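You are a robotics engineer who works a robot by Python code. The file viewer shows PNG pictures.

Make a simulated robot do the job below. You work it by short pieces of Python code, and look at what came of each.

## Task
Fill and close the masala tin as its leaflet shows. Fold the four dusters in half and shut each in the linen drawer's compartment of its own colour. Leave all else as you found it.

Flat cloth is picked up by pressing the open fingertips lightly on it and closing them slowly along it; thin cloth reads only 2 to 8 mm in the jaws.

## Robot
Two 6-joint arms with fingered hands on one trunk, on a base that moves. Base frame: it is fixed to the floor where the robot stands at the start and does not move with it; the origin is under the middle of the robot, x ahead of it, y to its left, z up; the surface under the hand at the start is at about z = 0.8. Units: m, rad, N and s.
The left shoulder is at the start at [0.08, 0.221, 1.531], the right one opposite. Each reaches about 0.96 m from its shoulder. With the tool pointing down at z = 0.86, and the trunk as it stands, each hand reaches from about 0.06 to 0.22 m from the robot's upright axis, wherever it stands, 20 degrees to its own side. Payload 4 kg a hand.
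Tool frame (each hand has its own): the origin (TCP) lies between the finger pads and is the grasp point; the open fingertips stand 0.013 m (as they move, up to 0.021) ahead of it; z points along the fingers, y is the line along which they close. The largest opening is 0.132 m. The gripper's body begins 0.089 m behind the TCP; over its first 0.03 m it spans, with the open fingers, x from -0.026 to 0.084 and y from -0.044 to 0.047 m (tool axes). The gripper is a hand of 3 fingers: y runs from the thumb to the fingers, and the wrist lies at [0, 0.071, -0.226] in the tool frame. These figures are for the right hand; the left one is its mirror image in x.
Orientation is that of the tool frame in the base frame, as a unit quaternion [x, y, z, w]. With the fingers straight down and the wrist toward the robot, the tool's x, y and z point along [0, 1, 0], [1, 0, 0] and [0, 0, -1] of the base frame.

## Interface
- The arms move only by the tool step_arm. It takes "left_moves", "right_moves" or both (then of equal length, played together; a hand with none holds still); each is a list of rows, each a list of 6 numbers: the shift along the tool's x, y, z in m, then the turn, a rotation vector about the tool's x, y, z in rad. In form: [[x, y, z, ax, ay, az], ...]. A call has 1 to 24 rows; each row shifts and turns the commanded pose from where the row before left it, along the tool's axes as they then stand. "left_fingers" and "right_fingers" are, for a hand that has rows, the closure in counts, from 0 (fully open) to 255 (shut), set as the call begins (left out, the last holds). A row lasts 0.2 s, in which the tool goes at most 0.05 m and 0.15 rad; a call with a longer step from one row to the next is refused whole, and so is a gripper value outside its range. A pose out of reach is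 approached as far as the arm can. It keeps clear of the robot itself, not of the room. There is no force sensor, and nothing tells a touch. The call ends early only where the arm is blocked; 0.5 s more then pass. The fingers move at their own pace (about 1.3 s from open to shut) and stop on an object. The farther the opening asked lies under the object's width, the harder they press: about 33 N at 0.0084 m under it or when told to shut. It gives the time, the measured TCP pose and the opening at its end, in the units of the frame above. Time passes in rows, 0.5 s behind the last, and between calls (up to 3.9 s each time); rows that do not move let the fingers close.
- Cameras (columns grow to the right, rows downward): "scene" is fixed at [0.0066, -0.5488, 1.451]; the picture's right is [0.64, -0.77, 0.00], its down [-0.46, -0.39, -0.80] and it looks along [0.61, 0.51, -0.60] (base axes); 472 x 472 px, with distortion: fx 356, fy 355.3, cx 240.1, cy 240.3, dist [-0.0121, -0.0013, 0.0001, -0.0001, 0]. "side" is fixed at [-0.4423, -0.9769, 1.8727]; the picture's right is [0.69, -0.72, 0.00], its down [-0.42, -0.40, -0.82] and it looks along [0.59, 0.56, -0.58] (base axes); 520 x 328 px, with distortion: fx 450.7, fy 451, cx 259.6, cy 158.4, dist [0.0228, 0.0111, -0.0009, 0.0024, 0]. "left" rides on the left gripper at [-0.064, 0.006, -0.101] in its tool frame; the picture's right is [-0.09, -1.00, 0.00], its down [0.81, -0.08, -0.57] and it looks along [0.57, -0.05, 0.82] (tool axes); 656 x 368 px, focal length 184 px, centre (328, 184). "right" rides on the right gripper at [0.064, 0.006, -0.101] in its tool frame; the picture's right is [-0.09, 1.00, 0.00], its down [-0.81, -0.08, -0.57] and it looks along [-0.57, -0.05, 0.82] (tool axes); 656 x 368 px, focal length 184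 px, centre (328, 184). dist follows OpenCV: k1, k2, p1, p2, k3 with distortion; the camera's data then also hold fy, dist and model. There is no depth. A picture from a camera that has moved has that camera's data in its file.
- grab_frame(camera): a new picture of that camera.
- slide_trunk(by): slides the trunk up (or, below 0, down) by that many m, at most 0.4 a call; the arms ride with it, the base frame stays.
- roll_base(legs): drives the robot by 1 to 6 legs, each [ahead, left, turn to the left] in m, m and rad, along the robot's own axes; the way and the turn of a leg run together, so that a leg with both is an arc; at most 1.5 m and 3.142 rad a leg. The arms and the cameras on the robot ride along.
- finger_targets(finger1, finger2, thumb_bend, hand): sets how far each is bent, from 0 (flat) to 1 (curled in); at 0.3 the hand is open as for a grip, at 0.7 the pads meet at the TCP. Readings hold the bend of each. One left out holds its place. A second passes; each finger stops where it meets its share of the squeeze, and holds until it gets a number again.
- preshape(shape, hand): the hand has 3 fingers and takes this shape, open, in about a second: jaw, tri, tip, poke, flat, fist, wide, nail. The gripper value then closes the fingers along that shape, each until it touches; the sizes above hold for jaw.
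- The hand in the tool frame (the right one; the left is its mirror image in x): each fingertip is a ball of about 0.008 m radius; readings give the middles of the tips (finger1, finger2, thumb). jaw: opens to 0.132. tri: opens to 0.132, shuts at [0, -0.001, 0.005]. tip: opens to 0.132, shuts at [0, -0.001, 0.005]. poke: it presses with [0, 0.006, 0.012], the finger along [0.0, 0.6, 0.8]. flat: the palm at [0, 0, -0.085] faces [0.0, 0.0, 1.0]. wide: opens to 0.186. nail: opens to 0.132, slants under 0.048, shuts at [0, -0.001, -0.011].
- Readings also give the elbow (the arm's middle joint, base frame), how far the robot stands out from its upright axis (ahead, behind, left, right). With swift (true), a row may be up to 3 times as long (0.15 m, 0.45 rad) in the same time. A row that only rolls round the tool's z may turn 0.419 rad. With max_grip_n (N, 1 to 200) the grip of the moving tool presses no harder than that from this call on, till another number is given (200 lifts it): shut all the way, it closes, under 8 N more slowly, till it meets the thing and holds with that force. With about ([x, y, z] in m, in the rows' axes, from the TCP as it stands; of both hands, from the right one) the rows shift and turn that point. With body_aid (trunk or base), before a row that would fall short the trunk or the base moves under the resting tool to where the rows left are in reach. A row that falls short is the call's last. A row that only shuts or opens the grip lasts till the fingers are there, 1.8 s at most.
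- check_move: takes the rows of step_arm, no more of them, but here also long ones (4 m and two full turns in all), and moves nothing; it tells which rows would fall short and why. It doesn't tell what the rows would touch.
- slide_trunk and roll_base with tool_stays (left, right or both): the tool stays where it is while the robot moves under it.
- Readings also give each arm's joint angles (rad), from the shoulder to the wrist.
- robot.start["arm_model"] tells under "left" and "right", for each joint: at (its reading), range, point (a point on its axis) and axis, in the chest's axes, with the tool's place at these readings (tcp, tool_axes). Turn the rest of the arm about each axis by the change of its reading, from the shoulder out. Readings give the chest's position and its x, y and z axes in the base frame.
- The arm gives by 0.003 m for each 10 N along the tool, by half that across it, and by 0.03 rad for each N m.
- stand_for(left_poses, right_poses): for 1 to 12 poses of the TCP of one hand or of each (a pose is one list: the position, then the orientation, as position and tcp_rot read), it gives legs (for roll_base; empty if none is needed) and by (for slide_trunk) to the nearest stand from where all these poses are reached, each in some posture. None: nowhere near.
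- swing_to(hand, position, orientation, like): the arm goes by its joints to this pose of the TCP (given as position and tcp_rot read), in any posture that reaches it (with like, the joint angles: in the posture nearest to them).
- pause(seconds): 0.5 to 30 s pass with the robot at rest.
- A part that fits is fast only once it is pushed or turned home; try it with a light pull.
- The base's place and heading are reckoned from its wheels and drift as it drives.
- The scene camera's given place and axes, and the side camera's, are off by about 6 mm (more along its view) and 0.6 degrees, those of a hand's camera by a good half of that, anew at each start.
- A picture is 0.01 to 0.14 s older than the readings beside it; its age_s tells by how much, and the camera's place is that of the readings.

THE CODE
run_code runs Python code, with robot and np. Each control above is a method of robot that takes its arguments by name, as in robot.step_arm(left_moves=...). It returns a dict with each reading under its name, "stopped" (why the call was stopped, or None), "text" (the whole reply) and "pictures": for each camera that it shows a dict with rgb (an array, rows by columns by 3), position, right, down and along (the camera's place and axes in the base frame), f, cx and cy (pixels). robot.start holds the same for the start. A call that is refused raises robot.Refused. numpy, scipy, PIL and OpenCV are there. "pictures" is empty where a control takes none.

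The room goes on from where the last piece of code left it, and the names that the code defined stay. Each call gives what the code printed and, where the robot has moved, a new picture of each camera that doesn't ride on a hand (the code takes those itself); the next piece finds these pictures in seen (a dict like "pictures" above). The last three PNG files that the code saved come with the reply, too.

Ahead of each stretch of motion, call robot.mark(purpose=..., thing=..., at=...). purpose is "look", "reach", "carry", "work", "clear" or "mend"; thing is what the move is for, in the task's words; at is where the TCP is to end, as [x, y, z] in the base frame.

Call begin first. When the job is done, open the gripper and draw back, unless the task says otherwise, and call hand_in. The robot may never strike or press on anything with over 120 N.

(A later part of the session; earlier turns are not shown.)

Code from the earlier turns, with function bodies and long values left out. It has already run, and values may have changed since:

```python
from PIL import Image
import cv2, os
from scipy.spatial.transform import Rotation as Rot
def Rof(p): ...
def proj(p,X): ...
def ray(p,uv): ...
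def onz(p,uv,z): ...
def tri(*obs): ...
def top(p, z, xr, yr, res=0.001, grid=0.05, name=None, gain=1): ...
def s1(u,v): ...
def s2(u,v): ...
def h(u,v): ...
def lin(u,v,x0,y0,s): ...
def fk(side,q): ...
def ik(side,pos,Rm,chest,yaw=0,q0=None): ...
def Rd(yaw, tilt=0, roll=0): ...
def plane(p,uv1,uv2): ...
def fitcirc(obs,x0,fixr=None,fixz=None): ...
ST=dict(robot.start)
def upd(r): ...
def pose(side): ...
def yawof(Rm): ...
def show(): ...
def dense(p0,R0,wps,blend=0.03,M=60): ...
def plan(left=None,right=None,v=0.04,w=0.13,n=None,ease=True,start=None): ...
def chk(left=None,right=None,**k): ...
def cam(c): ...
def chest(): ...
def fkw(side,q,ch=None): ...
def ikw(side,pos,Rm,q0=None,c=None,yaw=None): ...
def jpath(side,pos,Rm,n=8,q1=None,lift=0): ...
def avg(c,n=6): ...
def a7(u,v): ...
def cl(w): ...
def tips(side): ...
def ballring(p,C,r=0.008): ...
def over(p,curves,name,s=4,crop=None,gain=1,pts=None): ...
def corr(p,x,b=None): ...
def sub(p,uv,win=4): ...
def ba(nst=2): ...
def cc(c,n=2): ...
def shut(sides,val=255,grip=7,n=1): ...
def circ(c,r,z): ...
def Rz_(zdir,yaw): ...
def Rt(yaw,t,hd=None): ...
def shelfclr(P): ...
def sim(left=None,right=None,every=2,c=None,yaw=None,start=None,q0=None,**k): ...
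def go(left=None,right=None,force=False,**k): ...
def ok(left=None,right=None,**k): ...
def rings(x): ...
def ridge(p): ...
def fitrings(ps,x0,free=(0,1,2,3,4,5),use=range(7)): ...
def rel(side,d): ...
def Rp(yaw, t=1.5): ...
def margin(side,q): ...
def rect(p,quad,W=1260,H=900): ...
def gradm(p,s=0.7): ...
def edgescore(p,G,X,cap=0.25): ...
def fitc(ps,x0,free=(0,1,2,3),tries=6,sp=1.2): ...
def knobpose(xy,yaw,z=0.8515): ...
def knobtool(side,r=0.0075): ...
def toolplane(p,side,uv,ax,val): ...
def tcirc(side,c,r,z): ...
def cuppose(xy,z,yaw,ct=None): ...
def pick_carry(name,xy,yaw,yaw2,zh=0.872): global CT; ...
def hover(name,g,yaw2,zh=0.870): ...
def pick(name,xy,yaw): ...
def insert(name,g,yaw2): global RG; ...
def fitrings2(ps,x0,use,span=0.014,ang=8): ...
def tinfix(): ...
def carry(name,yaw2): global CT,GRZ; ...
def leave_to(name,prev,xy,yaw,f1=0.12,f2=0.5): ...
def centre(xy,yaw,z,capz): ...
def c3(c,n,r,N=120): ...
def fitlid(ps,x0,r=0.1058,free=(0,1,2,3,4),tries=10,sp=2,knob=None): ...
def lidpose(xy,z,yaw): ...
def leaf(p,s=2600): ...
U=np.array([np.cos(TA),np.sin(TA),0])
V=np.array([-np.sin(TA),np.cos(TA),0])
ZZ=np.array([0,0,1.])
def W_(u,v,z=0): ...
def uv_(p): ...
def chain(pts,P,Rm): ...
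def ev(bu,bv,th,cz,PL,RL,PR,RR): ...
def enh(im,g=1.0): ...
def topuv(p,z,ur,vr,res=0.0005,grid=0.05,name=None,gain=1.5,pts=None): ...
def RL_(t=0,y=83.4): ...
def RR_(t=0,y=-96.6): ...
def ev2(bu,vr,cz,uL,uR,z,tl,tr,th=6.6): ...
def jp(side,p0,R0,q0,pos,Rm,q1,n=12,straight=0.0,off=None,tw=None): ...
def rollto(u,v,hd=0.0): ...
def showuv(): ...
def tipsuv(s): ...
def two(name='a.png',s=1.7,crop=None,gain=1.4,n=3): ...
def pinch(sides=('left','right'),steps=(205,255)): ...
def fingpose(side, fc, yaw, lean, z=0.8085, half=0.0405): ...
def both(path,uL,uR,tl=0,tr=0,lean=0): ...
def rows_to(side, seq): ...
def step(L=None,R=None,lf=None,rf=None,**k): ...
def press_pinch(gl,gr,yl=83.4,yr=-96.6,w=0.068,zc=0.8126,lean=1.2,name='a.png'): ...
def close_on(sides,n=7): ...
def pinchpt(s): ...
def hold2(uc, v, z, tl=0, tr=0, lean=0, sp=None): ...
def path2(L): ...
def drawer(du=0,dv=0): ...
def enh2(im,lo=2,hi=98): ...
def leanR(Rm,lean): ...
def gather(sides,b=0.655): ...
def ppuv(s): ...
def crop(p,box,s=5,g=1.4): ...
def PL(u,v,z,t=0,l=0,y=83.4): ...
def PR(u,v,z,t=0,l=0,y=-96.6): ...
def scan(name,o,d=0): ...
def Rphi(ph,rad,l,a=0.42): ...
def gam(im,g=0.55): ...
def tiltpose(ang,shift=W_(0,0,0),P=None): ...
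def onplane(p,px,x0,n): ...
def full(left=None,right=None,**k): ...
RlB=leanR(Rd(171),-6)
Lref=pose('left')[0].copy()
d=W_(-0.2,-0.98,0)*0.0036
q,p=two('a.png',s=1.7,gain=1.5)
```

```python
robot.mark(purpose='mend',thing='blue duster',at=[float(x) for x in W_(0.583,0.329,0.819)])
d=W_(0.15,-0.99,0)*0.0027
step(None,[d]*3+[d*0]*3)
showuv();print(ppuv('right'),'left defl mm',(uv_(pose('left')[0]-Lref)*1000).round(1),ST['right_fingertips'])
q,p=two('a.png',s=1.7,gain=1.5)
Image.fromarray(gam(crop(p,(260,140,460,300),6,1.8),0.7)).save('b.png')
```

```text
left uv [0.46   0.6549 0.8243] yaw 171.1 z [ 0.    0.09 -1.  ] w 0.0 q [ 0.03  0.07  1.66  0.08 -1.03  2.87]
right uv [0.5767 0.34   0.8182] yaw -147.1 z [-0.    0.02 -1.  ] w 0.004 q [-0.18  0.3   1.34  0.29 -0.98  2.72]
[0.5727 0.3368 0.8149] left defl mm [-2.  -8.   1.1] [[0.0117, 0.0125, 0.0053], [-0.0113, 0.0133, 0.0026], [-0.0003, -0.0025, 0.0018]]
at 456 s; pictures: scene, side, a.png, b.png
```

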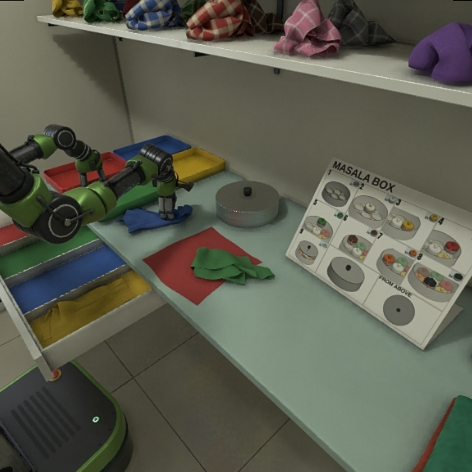

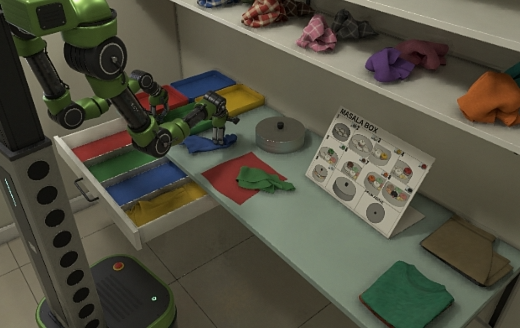

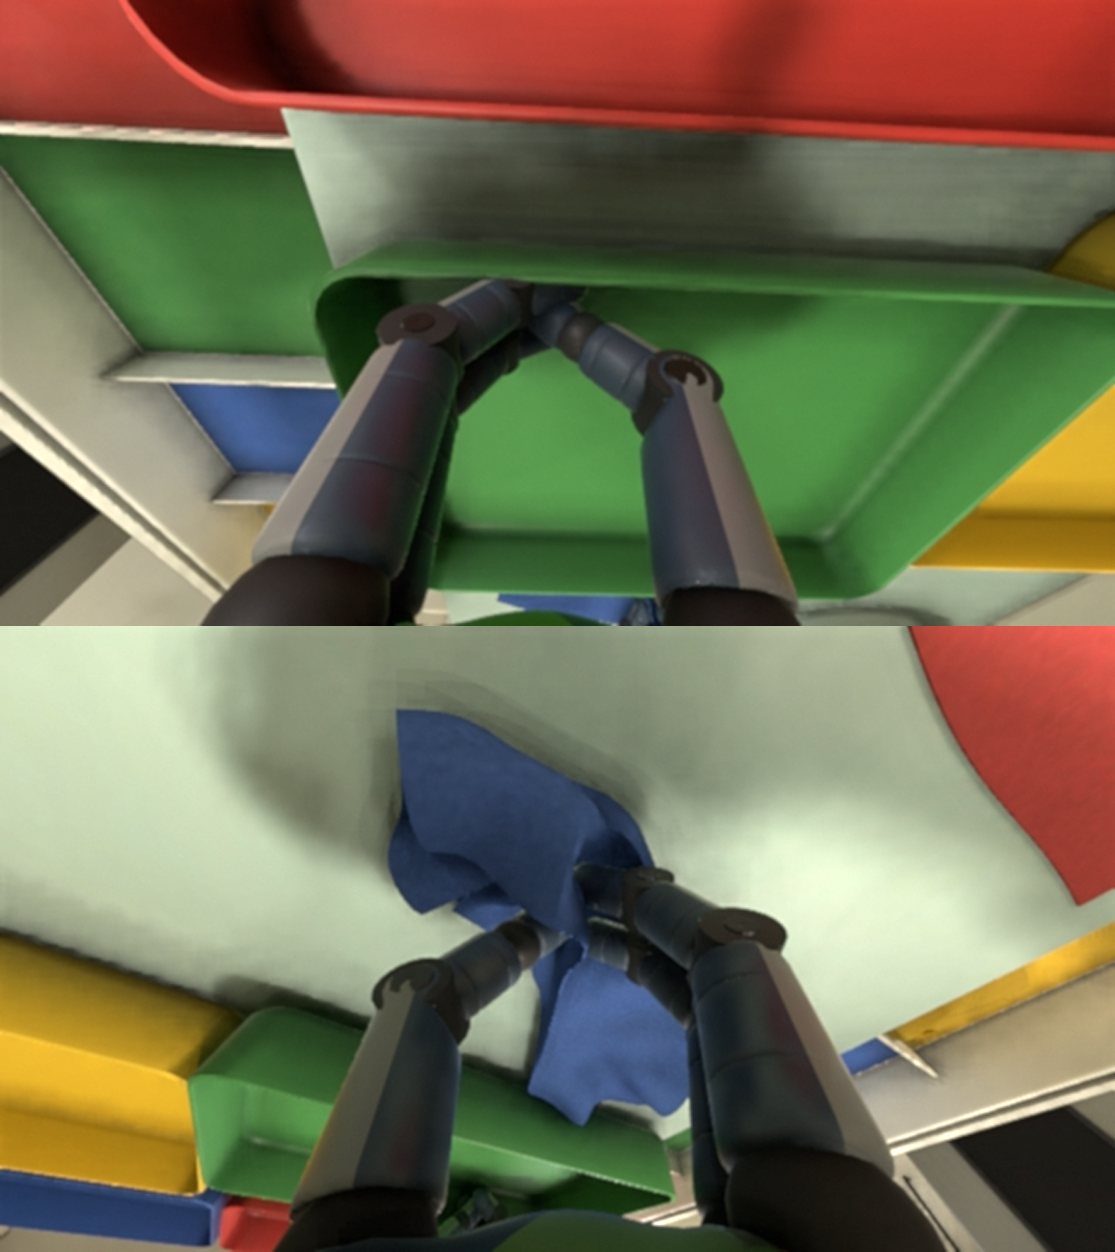

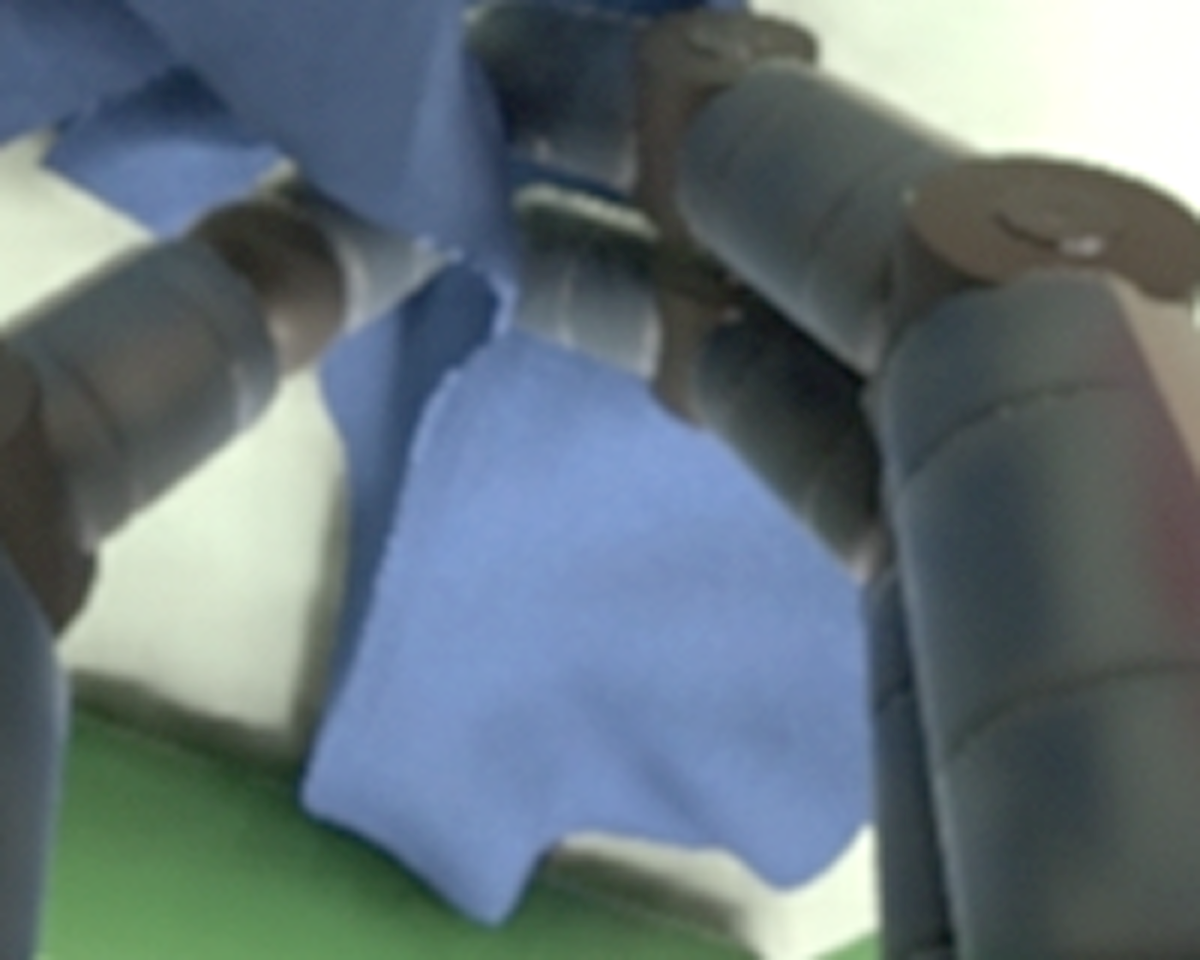

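```python
robot.mark(purpose='mend',thing='blue duster',at=[float(x) for x in W_(0.584,0.322,0.819)])
d=W_(0.1,-1,0)*0.0024
step(None,[d]*3+[d*0]*4)
showuv();print(ppuv('right'),'left defl mm',(uv_(pose('left')[0]-Lref)*1000).round(1),ST['right_fingertips'])
q,p=two('a.png',s=1.7,gain=1.5)
Image.fromarray(gam(crop(p,(260,140,460,300),6,1.8),0.7)).save('b.png')
```

```text
left uv [0.459  0.6529 0.8232] yaw 171.1 z [ 0.    0.09 -1.  ] w 0.0 q [ 0.02  0.07  1.66  0.08 -1.04  2.87]
right uv [0.5758 0.3357 0.8191] yaw -147.1 z [-0.    0.03 -1.  ] w 0.004 q [-0.18  0.3   1.34  0.3  -0.99  2.72]
[0.572  0.3327 0.8159] left defl mm [ -3. -10.   0.] [[0.0118, 0.0113, 0.0052], [-0.0113, 0.0133, 0.0026], [-0.0003, -0.0025, 0.0018]]
at 461 s; pictures: scene, side, a.png, b.png
```

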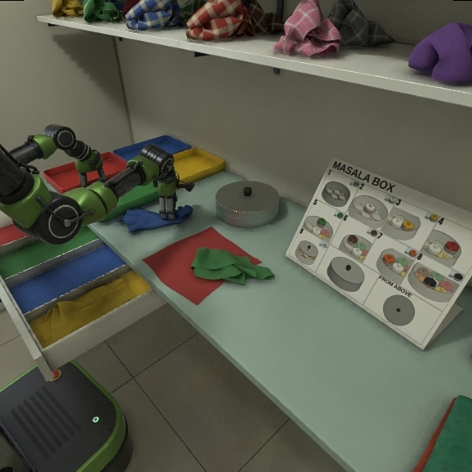

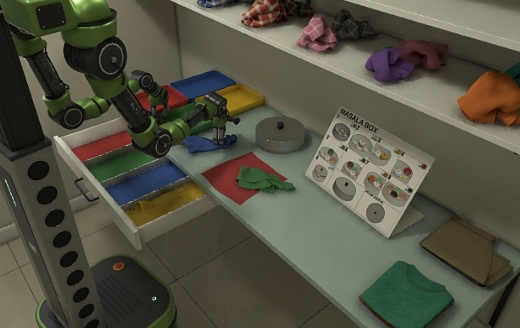

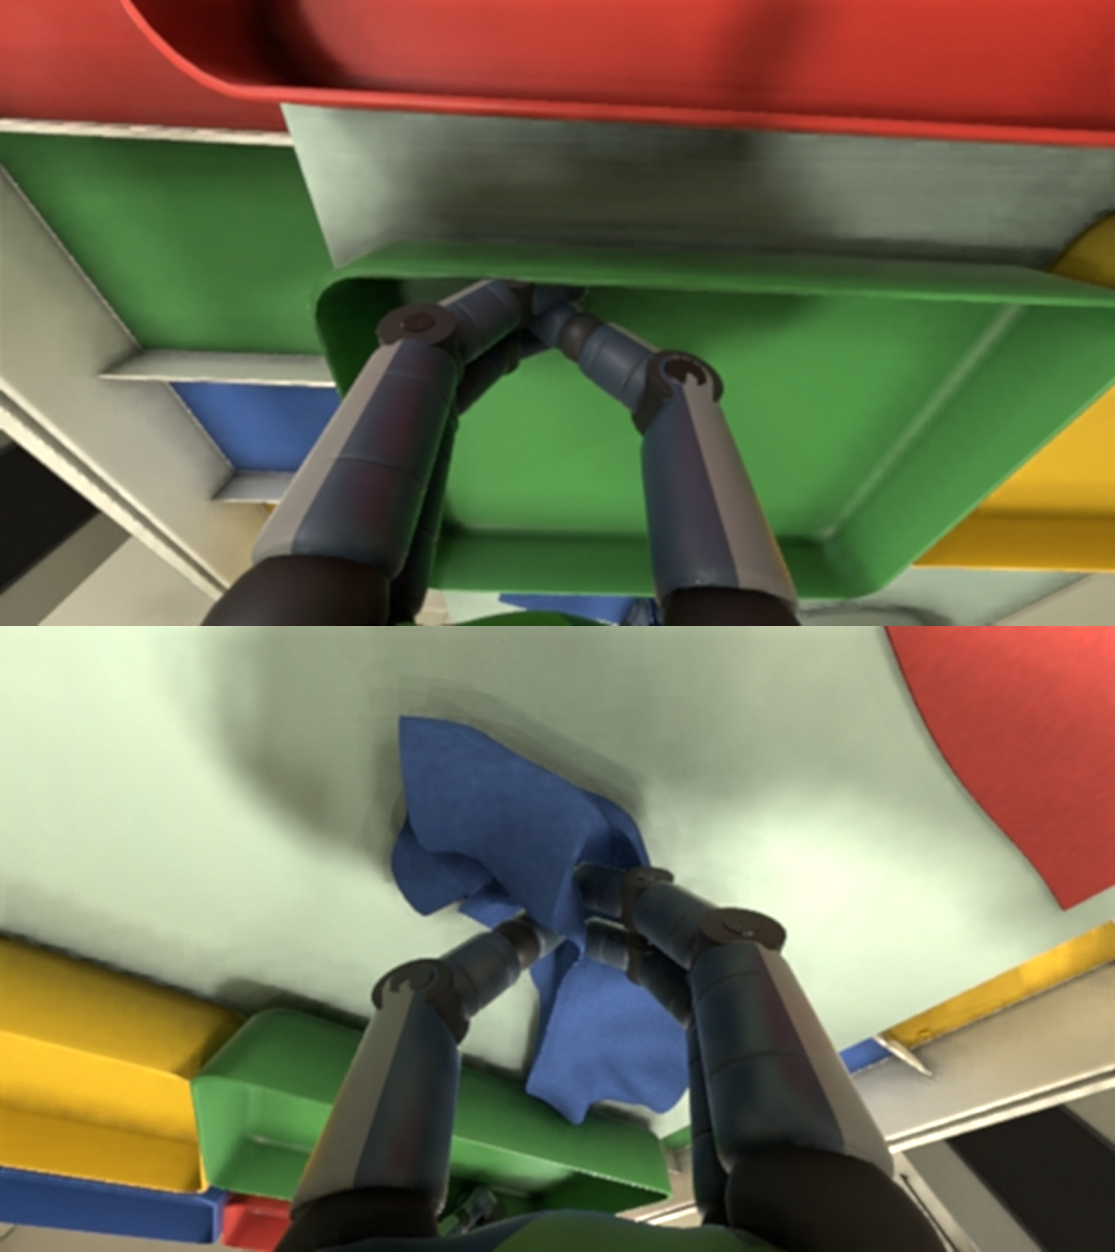

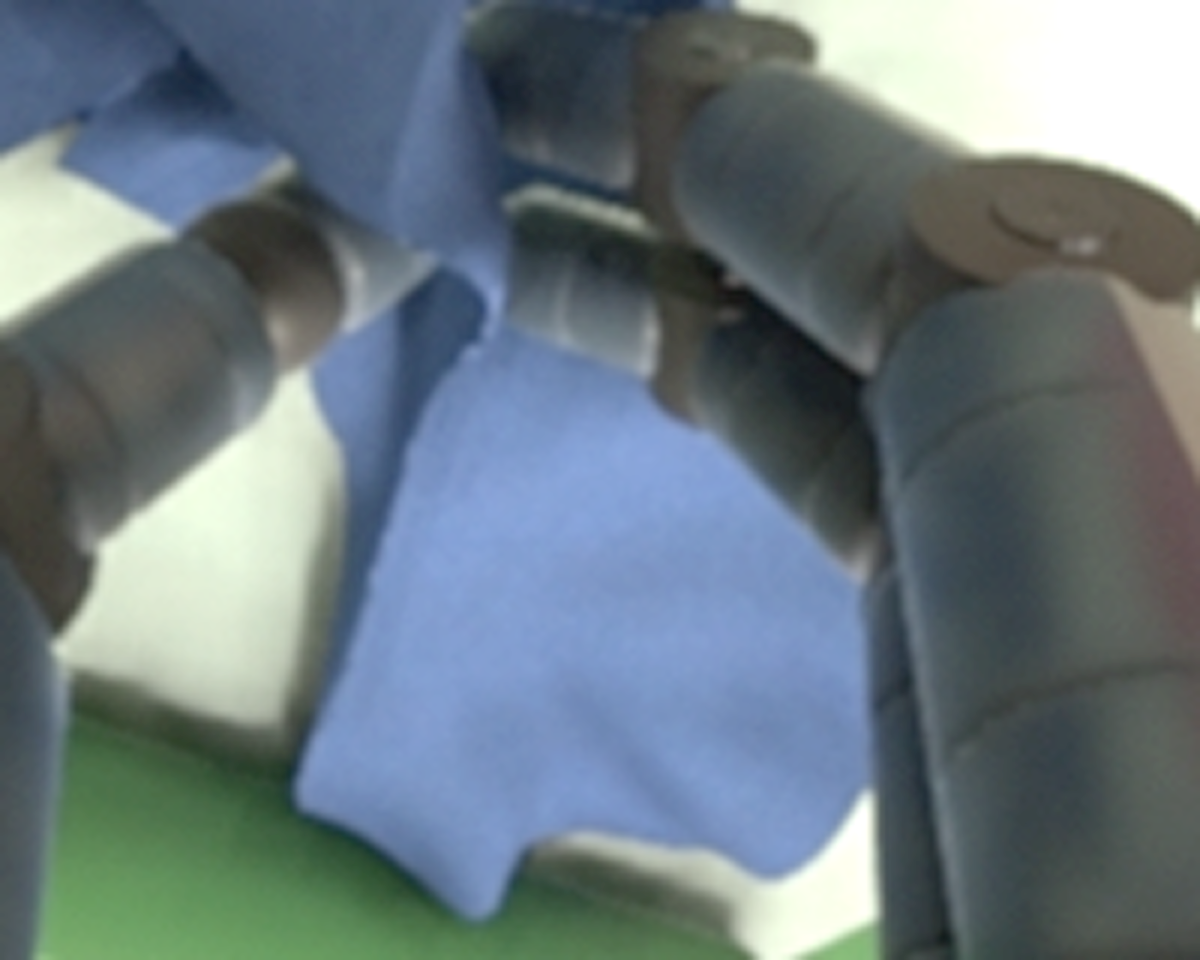

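```python
p=cc('right',20)
# tray rim line from the picture
A=[uv_(onz(p,(x/1.7,(y-626)/1.7),z)) for z in(0.845,0.85) for x,y in[(240,1084),(460,1136),(650,1189)]]
print(np.array(A).round(4))
def wallview(p,a,b,name):
    us=np.arange(0.60,0.42,-0.00015);zs=np.arange(0.86,0.785,-0.00015);Uu,Zz=np.meshgrid(us,zs)
    X=Uu.reshape(-1,1)*U+(a+b*(Uu.reshape(-1,1)-0.52))*V+Zz.reshape(-1,1)*ZZ;uv=proj(p,X).astype(np.float32)
    im=cv2.remap(p['rgb'],uv[:,0].reshape(Uu.shape),uv[:,1].reshape(Uu.shape),cv2.INTER_CUBIC);im=gam(np.clip(im*1.8,0,255).astype(np.uint8),0.7)
    for z in(0.80,0.81,0.82,0.83,0.84,0.85): cv2.putText(im,'-%.2f'%z,(0,int((0.86-z)/0.00015)+4),0,0.5,(255,0,255),1)
    for u in np.arange(0.44,0.60,0.02): cv2.putText(im,'|%.2f'%u,(int((0.60-u)/0.00015),15),0,0.5,(255,0,255),1)
    Image.fromarray(im).save(name)
wallview(p,0.462,0.0,'a.png')
Image.fromarray(gam(topuv(p,0.812,(0.40,0.64),(0.28,0.50),res=0.0003,gain=1.5,grid=0.02),0.75)).save('b.png')
S=cc('scene',15)
Image.fromarray(gam(crop(S,(95,170,205,245),10,1.7),0.8)).save('c.png')
```

```text
[[0.6512 0.4723 0.845 ]
 [0.5494 0.467  0.845 ]
 [0.4028 0.4721 0.845 ]
 [0.6484 0.4591 0.85  ]
 [0.5537 0.4541 0.85  ]
 [0.4173 0.4589 0.85  ]]
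at 479 s; pictures: a.png, b.png, c.png
```

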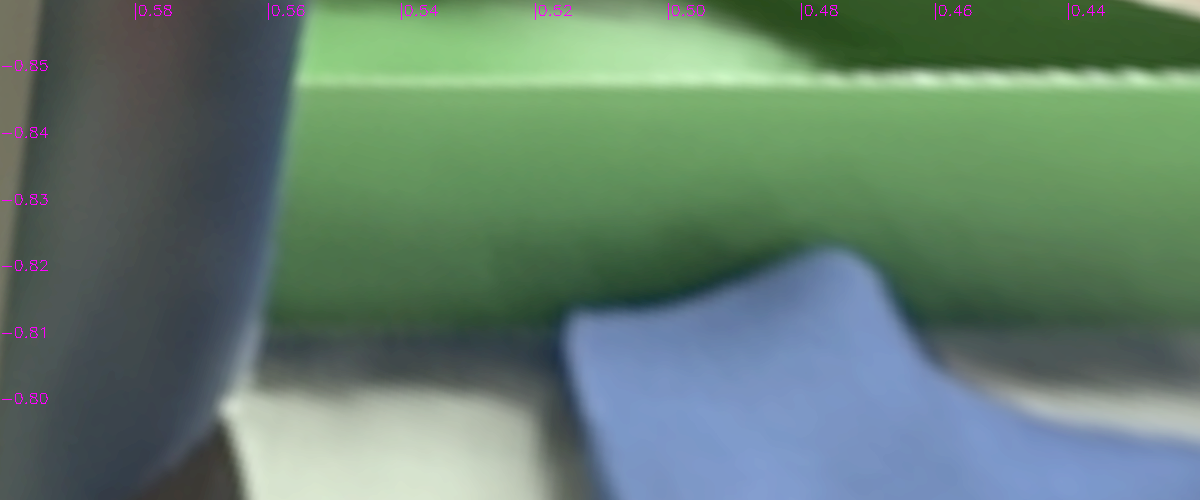

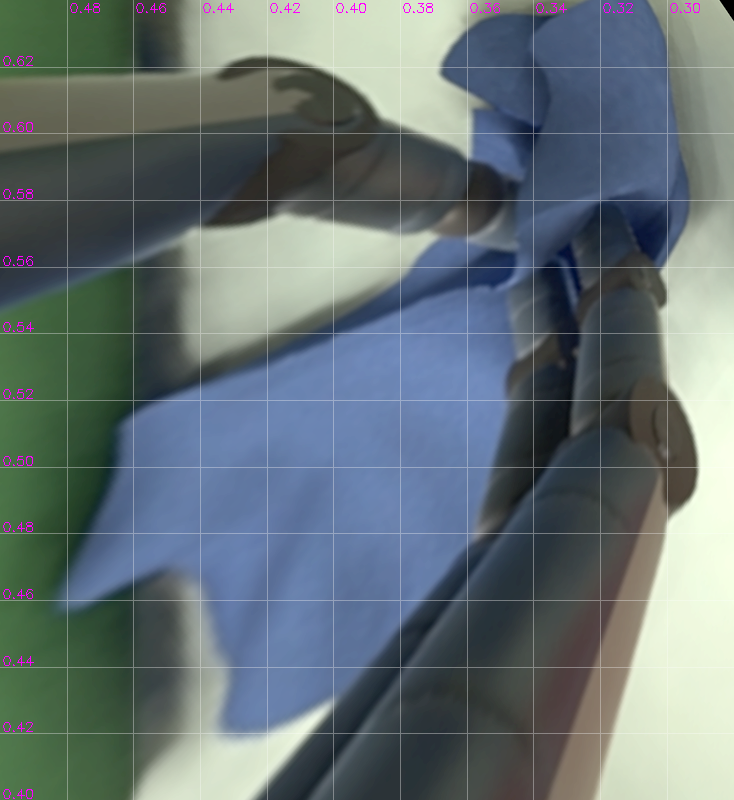

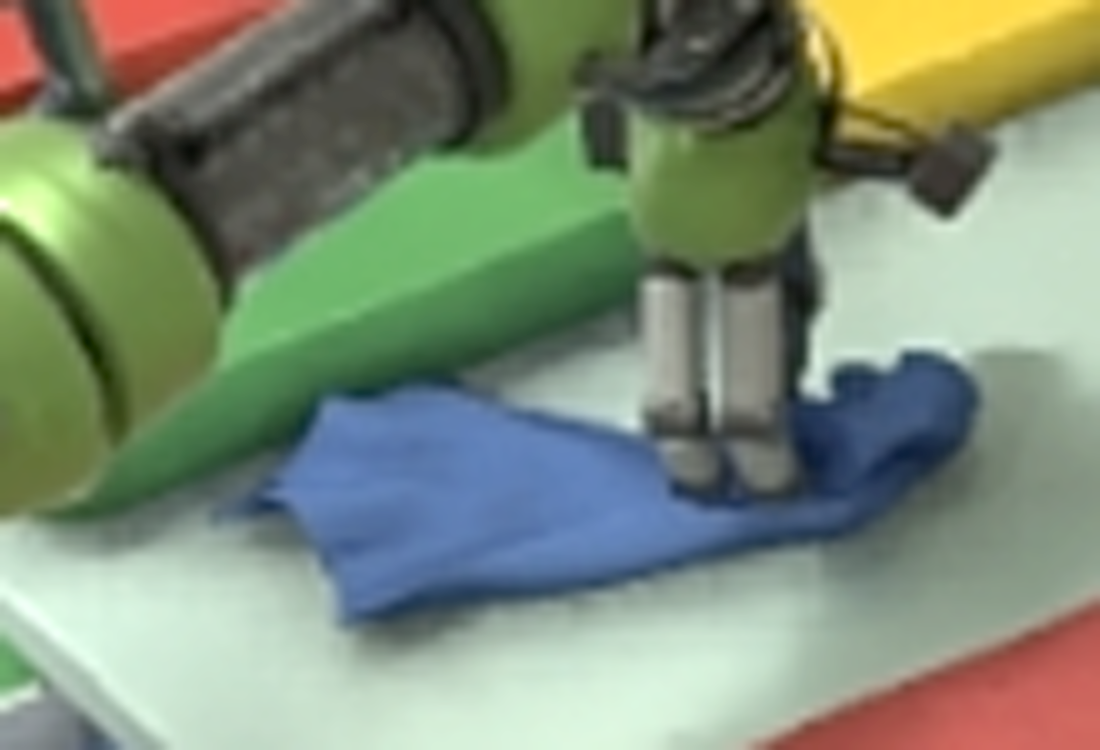

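```python
Rpath=[(W_(0.572,0.365,0.820),Rd(-147)),(W_(0.566,0.388,0.826),Rd(-145)),(W_(0.55,0.412,0.862),Rd(-136)),(W_(0.527,0.447,0.897),Rd(-126)),(W_(0.516,0.462,0.917),Rd(-120))]
print(ok(None,Rpath,v=0.014))
robot.mark(purpose='mend',thing='blue duster',at=[float(x) for x in Rpath[-1][0]])
go(None,Rpath,v=0.014)
showuv();print(ppuv('right'),'left defl mm',(uv_(pose('left')[0]-Lref)*1000).round(1))
q,p=two('a.png',s=1.7,gain=1.5)
S=cc('scene',8)
Image.fromarray(gam(crop(S,(60,140,205,245),8,1.7),0.8)).save('c.png')
```

```text
every row is in reach
right 15 rows; at [0.5712 0.3861 0.9136] err mm [  5.5 -13.5  -3.4] deg 1.4 w 0.0044
left uv [0.4614 0.6641 0.824 ] yaw 171.2 z [ 0.01  0.1  -0.99] w 0.0 q [ 0.04  0.07  1.66  0.09 -1.03  2.84]
right uv [0.523  0.4492 0.9136] yaw -119.8 z [ 0.   -0.02 -1.  ] w 0.0044 q [-0.39  0.37  1.52  0.37 -1.32  2.53]
[0.5208 0.4438 0.911 ] left defl mm [-0.5  1.2  0.8]
at 492 s; pictures: scene, side, a.png, c.png
```

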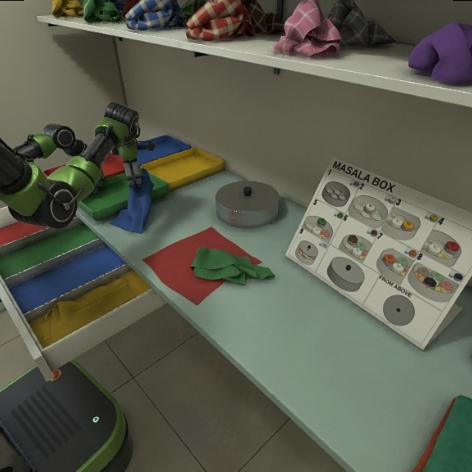

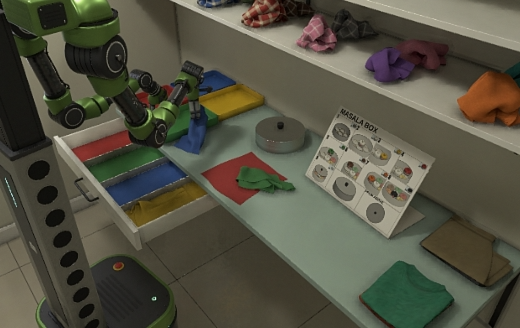

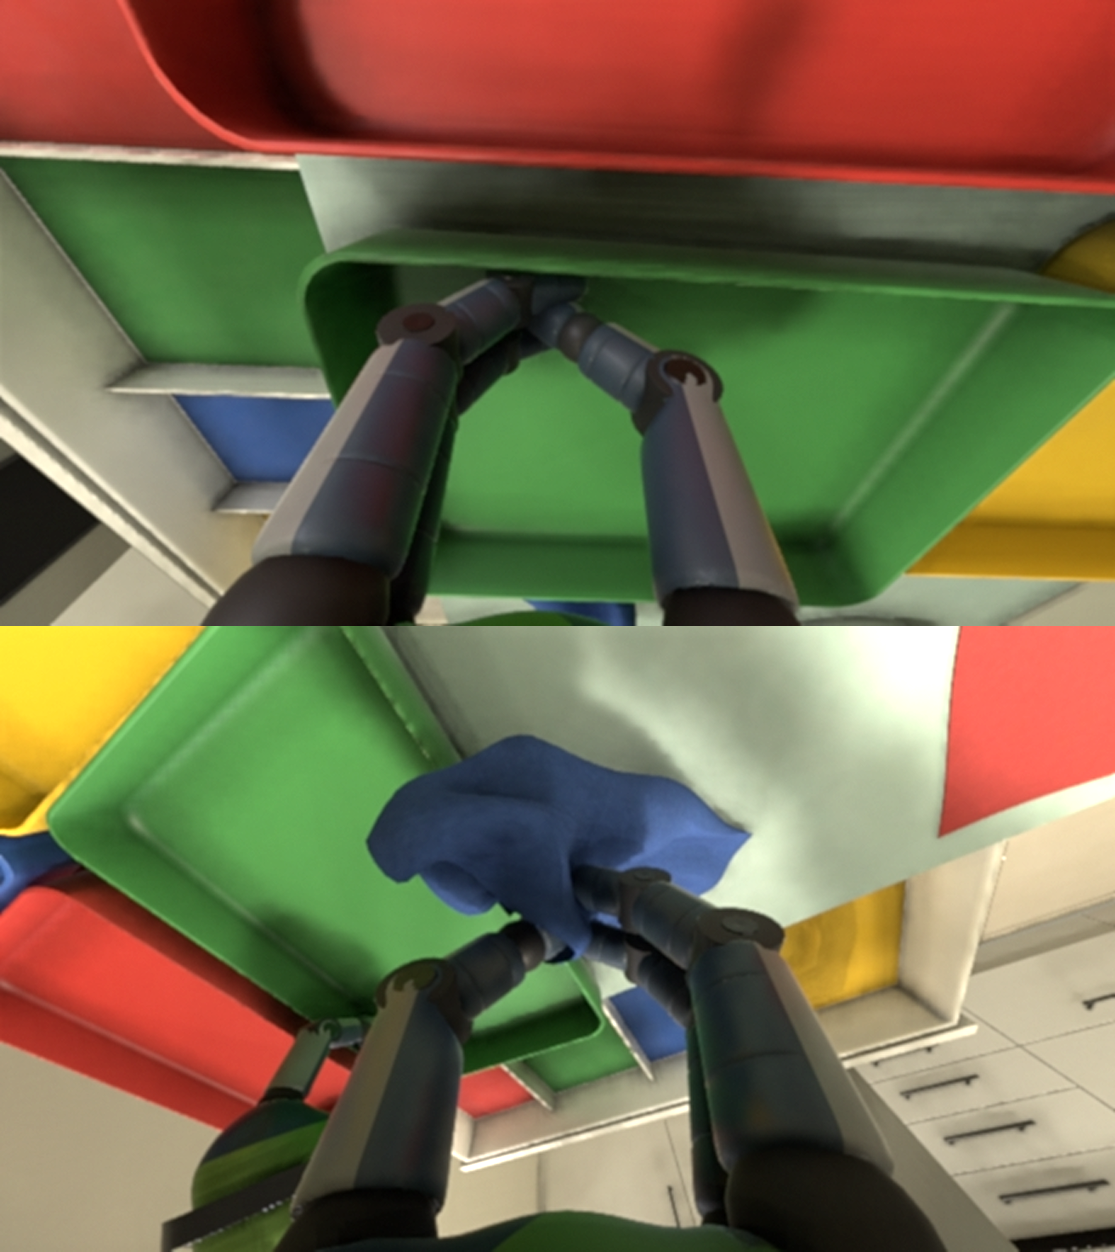

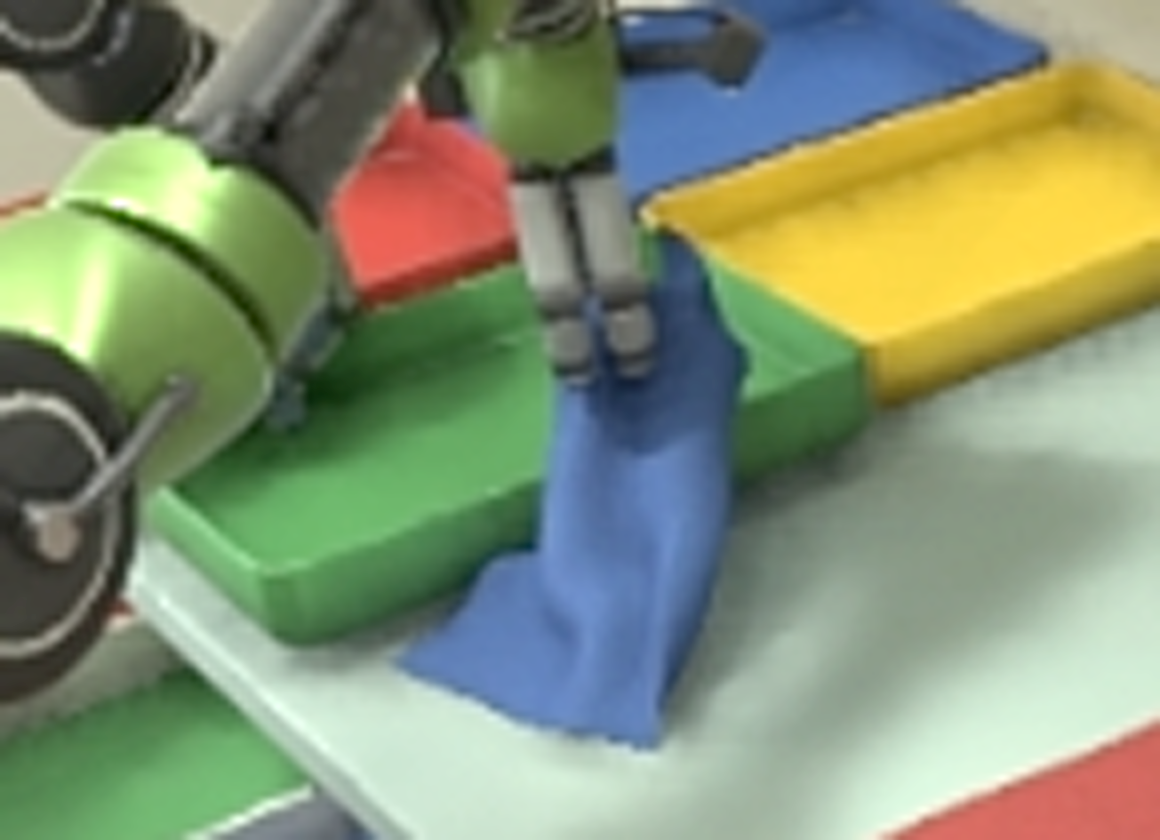

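```python
Rpath=[(W_(0.53,0.44,0.885),Rd(-126)),(W_(0.542,0.41,0.85),Rd(-136)),(W_(0.551,0.386,0.826),leanR(Rd(-146),-5)),(W_(0.552,0.383,0.822),leanR(Rd(-147),-8))]
Lpath=[(W_(0.462,0.658,0.835),RlB),(W_(0.468,0.64,0.872),Rd(160)),(W_(0.49,0.56,0.882),leanR(Rd(120),3)),(W_(0.503,0.482,0.868),leanR(RL_(0),4))]
print(ok(Lpath,Rpath,v=0.025))
robot.mark(purpose='mend',thing='green tray',at=[float(x) for x in Lpath[-1][0]])
go(Lpath,Rpath,lf=cl(0.03),v=0.025)
showuv();print(ppuv('right'))
q,p=two('a.png',s=1.7,gain=1.5)
Image.fromarray(gam(topuv(q,0.839,(0.38,0.60),(0.38,0.56),res=0.0003,gain=1.5,grid=0.02),0.75)).save('b.png')
```

```text
every row is in reach
left 15 rows; at [0.555  0.4211 0.8684] err mm [-0.1  0.1  0.4] deg 0.3 w 0.03
right 15 rows; at [0.5931 0.3172 0.8229] err mm [0.7 0.2 0.9] deg 0.2 w 0.0044
left uv [0.5029 0.4821 0.8684] yaw 83.5 z [-0.   -0.07 -1.  ] w 0.03 q [-0.15  0.35  1.39  0.77 -1.7   1.68]
right uv [0.5527 0.3833 0.8229] yaw -147.2 z [ 0.02  0.14 -0.99] w 0.0044 q [-0.24  0.24  1.41  0.36 -0.93  2.78]
[0.5482 0.3799 0.8197]
at 498 s; pictures: scene, side, a.png, b.png
```

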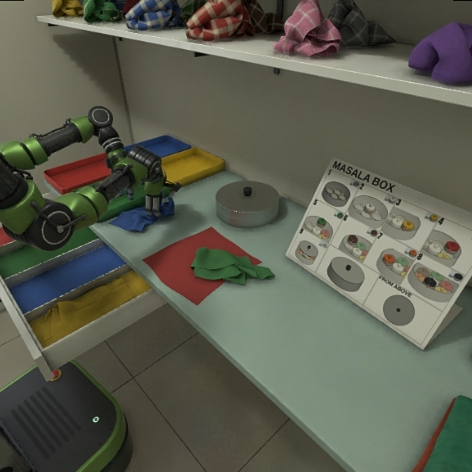

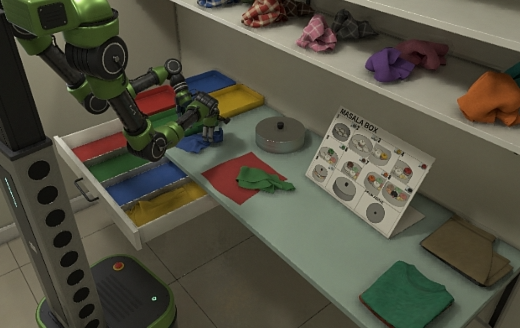

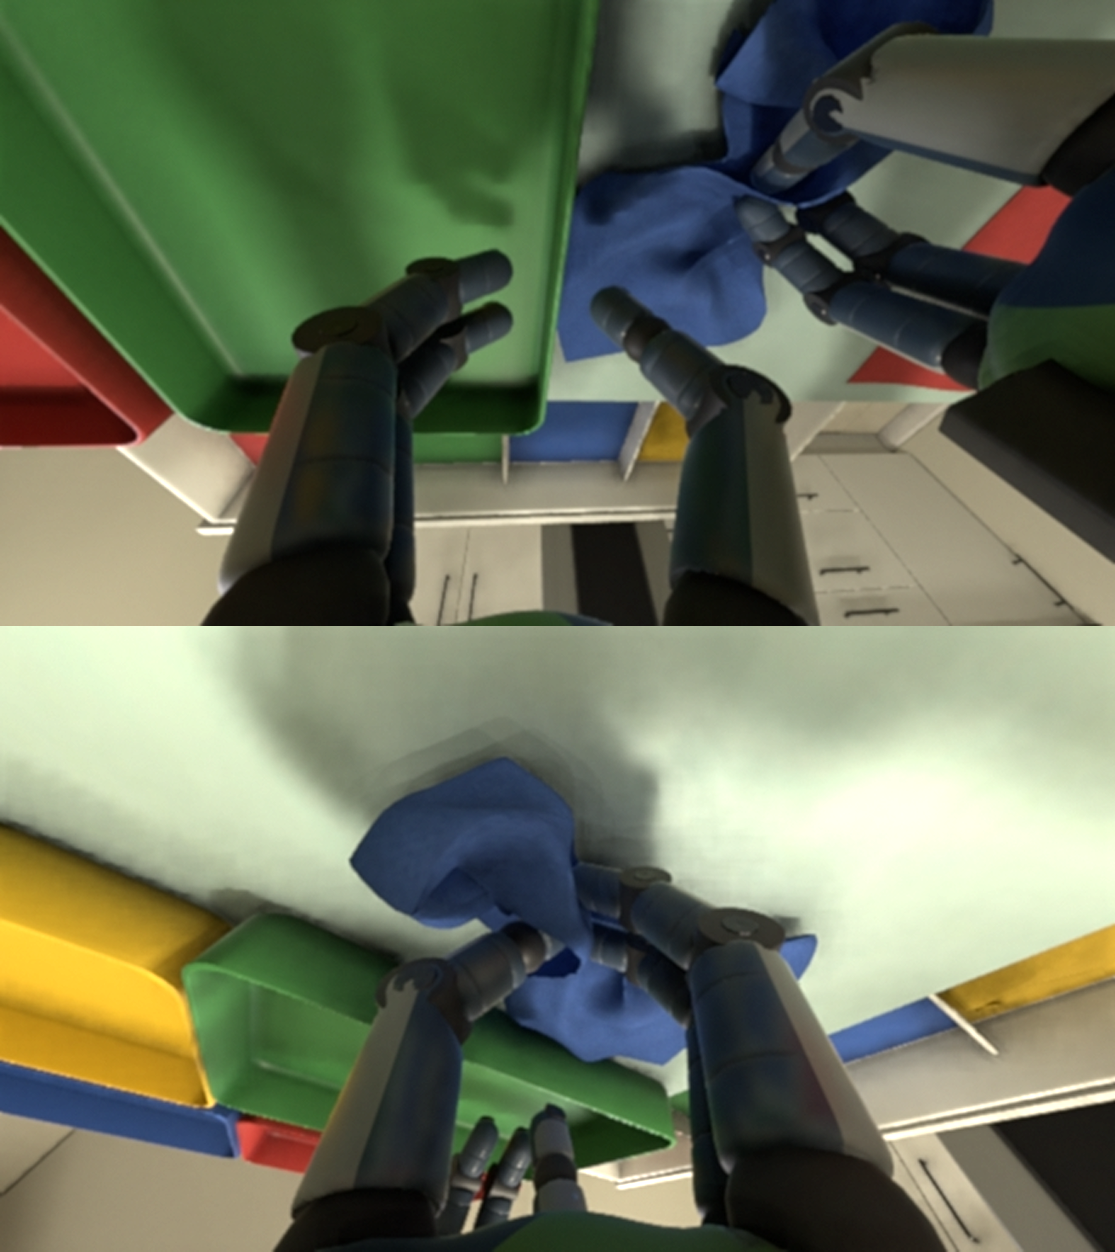

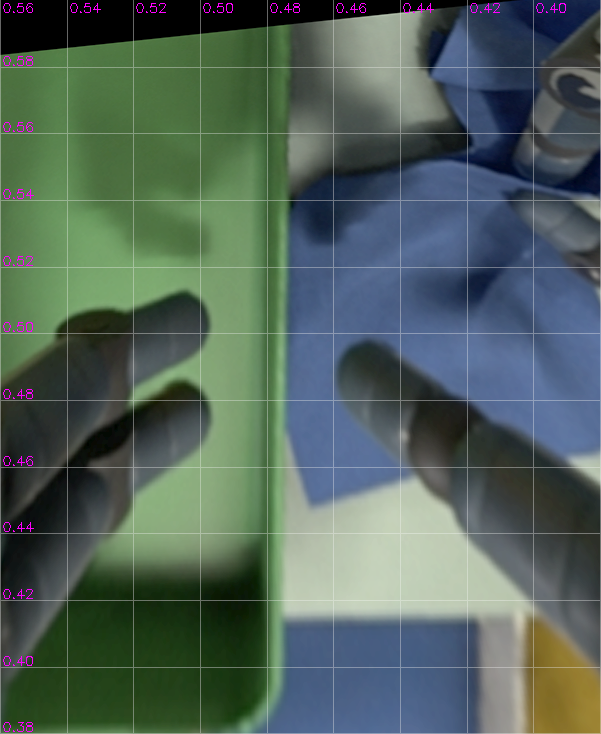

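```python
robot.mark(purpose='mend',thing='green tray',at=[float(x) for x in W_(0.505,0.4745,0.828)])
Rq=leanR(Rd(-147),-8)
go([(W_(0.505,0.475,0.848),leanR(RL_(0),2)),(W_(0.505,0.4745,0.828),RL_(0))],[(W_(0.552,0.38,0.82),Rq),(W_(0.552,0.377,0.819),Rq)],lf=cl(0.02),v=0.012)
close_on(['left'],n=3)
print(ppuv('left'))
P0w,R0w=pose('left')
CT=W_(0.505,0.681,0.80)
def tiltpose(ang,shift=W_(0,0,0)):
    Rr=Rot.from_rotvec(-U*np.radians(ang)).as_matrix()
    return (CT+Rr@(P0w-CT)+shift,Rr@R0w)
def hookat(ang):
    Rr=Rot.from_rotvec(-U*np.radians(ang)).as_matrix();return CT+Rr@(W_(0.505,0.478,0.802)-CT)
def Rfor(ang,rad,du=0.03,z=0.815,l=-12):
    Hh=uv_(hookat(ang));dv=np.sqrt(rad**2-du**2-(Hh[2]-z)**2);Rm=leanR(Rd(-145),l)
    return (W_(Hh[0]+du,Hh[1]-dv,z)-Rm@pinchpt('right'),Rm)
Lp=[tiltpose(a) for a in(8,16,24)];Rp_=[Rfor(8,0.11,0.04),Rfor(16,0.11,0.035),Rfor(24,0.11,0.03)]
print([uv_(x[0]).round(3) for x in Rp_],uv_(hookat(24)))
print(full(Lp,Rp_,v=0.012)[:300])
q,p=two('a.png',s=1.7,gain=1.5)
```

```text
left 5 rows; at [0.5572 0.4134 0.8281] err mm [1.  0.1 0.1] deg 0.2 w 0.0206
right 5 rows; at [0.5905 0.3122 0.8199] err mm [-1.2  1.1  0.9] deg 0.2 w 0.0043
left t 501.7 w 0.0001 z 0.8287 [[-0.0123, 0.0068, 0.0042], [0.0127, 0.0067, 0.005], [0.0001, -0.007, 0.003]]
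[0.5053 0.4744 0.8246]
[array([0.549, 0.382, 0.818]), array([0.544, 0.395, 0.818]), array([0.539, 0.42 , 0.818])] [0.505  0.4964 0.8844]
every row is in reach
left fingertips at the last pose, as now bent (base frame): [[0.572, 0.446, 0.903], [0.549, 0.448, 0.902], [0.559, 0.435, 0.909]]
right fingertips at the last pose, as now bent (base frame): [[0.583, 0.339, 0.809], [0.568, 0.357, 0.814], [0.585, 0.354, 0.815]]
at 502 s; pictures: scene, side, a.png
```

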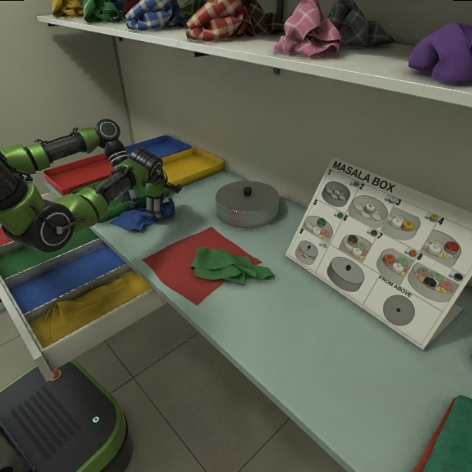

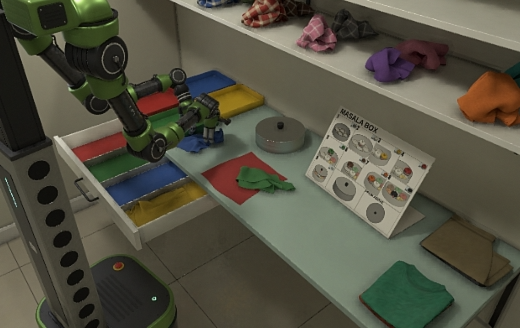

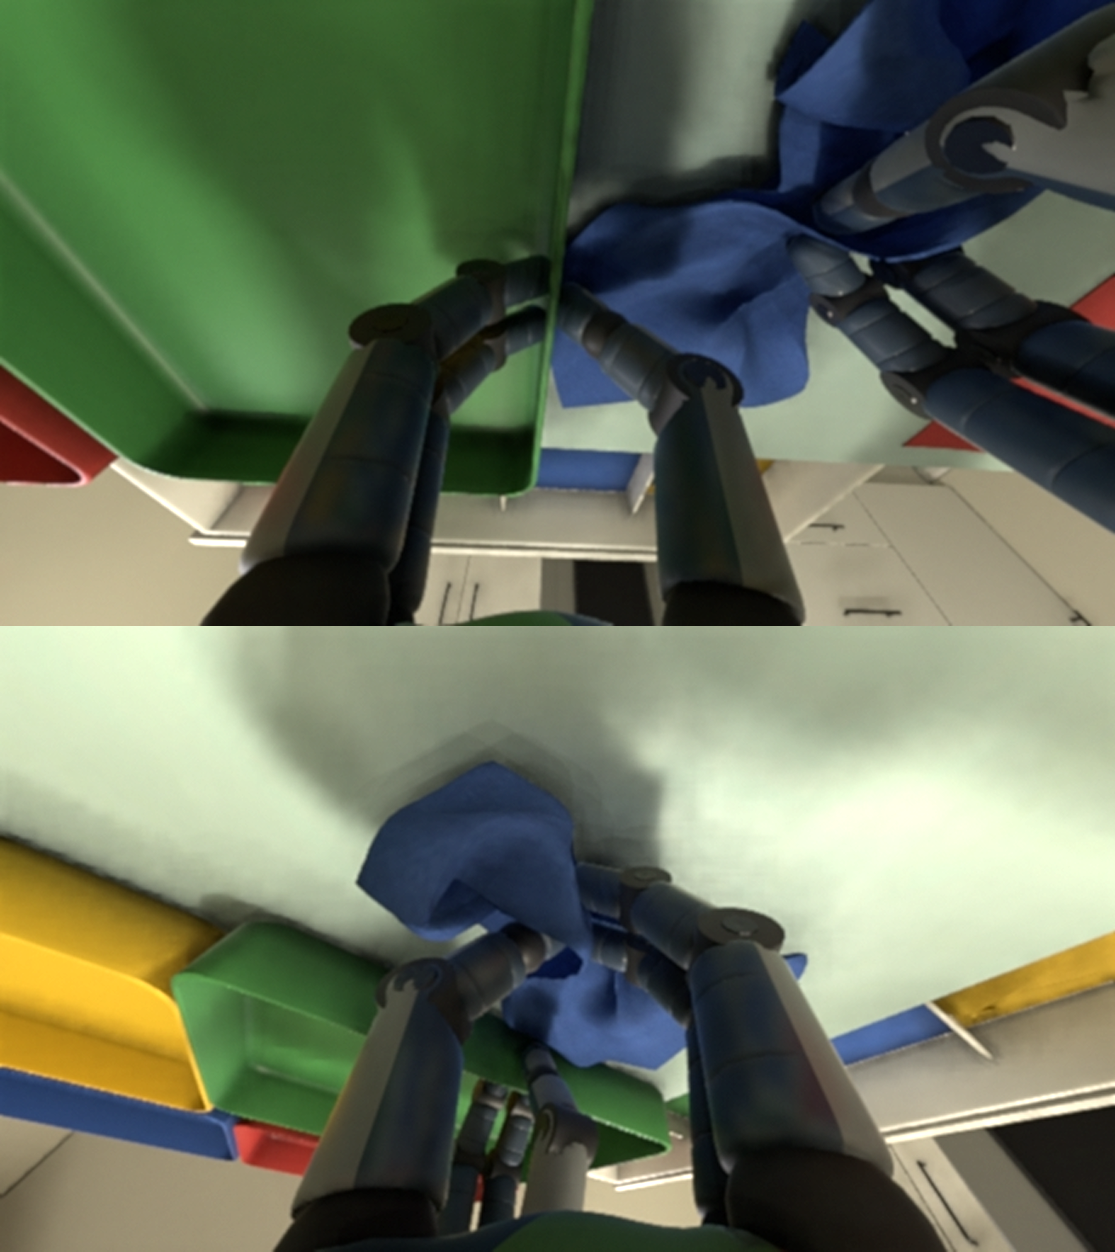

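```python
Rp_=[Rfor(8,0.11,0.04,0.818),Rfor(16,0.11,0.035,0.818),Rfor(24,0.11,0.03,0.818)]
robot.mark(purpose='mend',thing='green tray and blue duster',at=[float(x) for x in Lp[-1][0]])
go(Lp,Rp_,v=0.011)
showuv();print(ppuv('right'))
Lref=pose('left')[0].copy();Rref=pose('right')[0].copy()
q,p=two('a.png',s=1.7,gain=1.5)
S=cc('scene',8)
Image.fromarray(gam(crop(S,(60,140,205,245),8,1.7),0.8)).save('c.png')
```

```text
left 10 rows; at [0.5602 0.4421 0.9105] err mm [ 0.3 -0.5  0.3] deg 0.4 w 0.0001
right 10 rows; at [0.5858 0.3496 0.8196] err mm [ 2.2 -2.8 -1.7] deg 0.4 w 0.0043
left uv [0.5057 0.5036 0.9105] yaw 83.4 z [-0.05 -0.4  -0.91] w 0.0001 q [ 0.03  0.39  1.33  1.14 -1.81  1.63]
right uv [0.5417 0.4146 0.8196] yaw -146.0 z [ 0.02  0.21 -0.98] w 0.0043 q [-0.28  0.24  1.39  0.43 -0.87  2.77]
[0.537  0.411  0.8165]
at 505 s; pictures: scene, side, a.png, c.png
```

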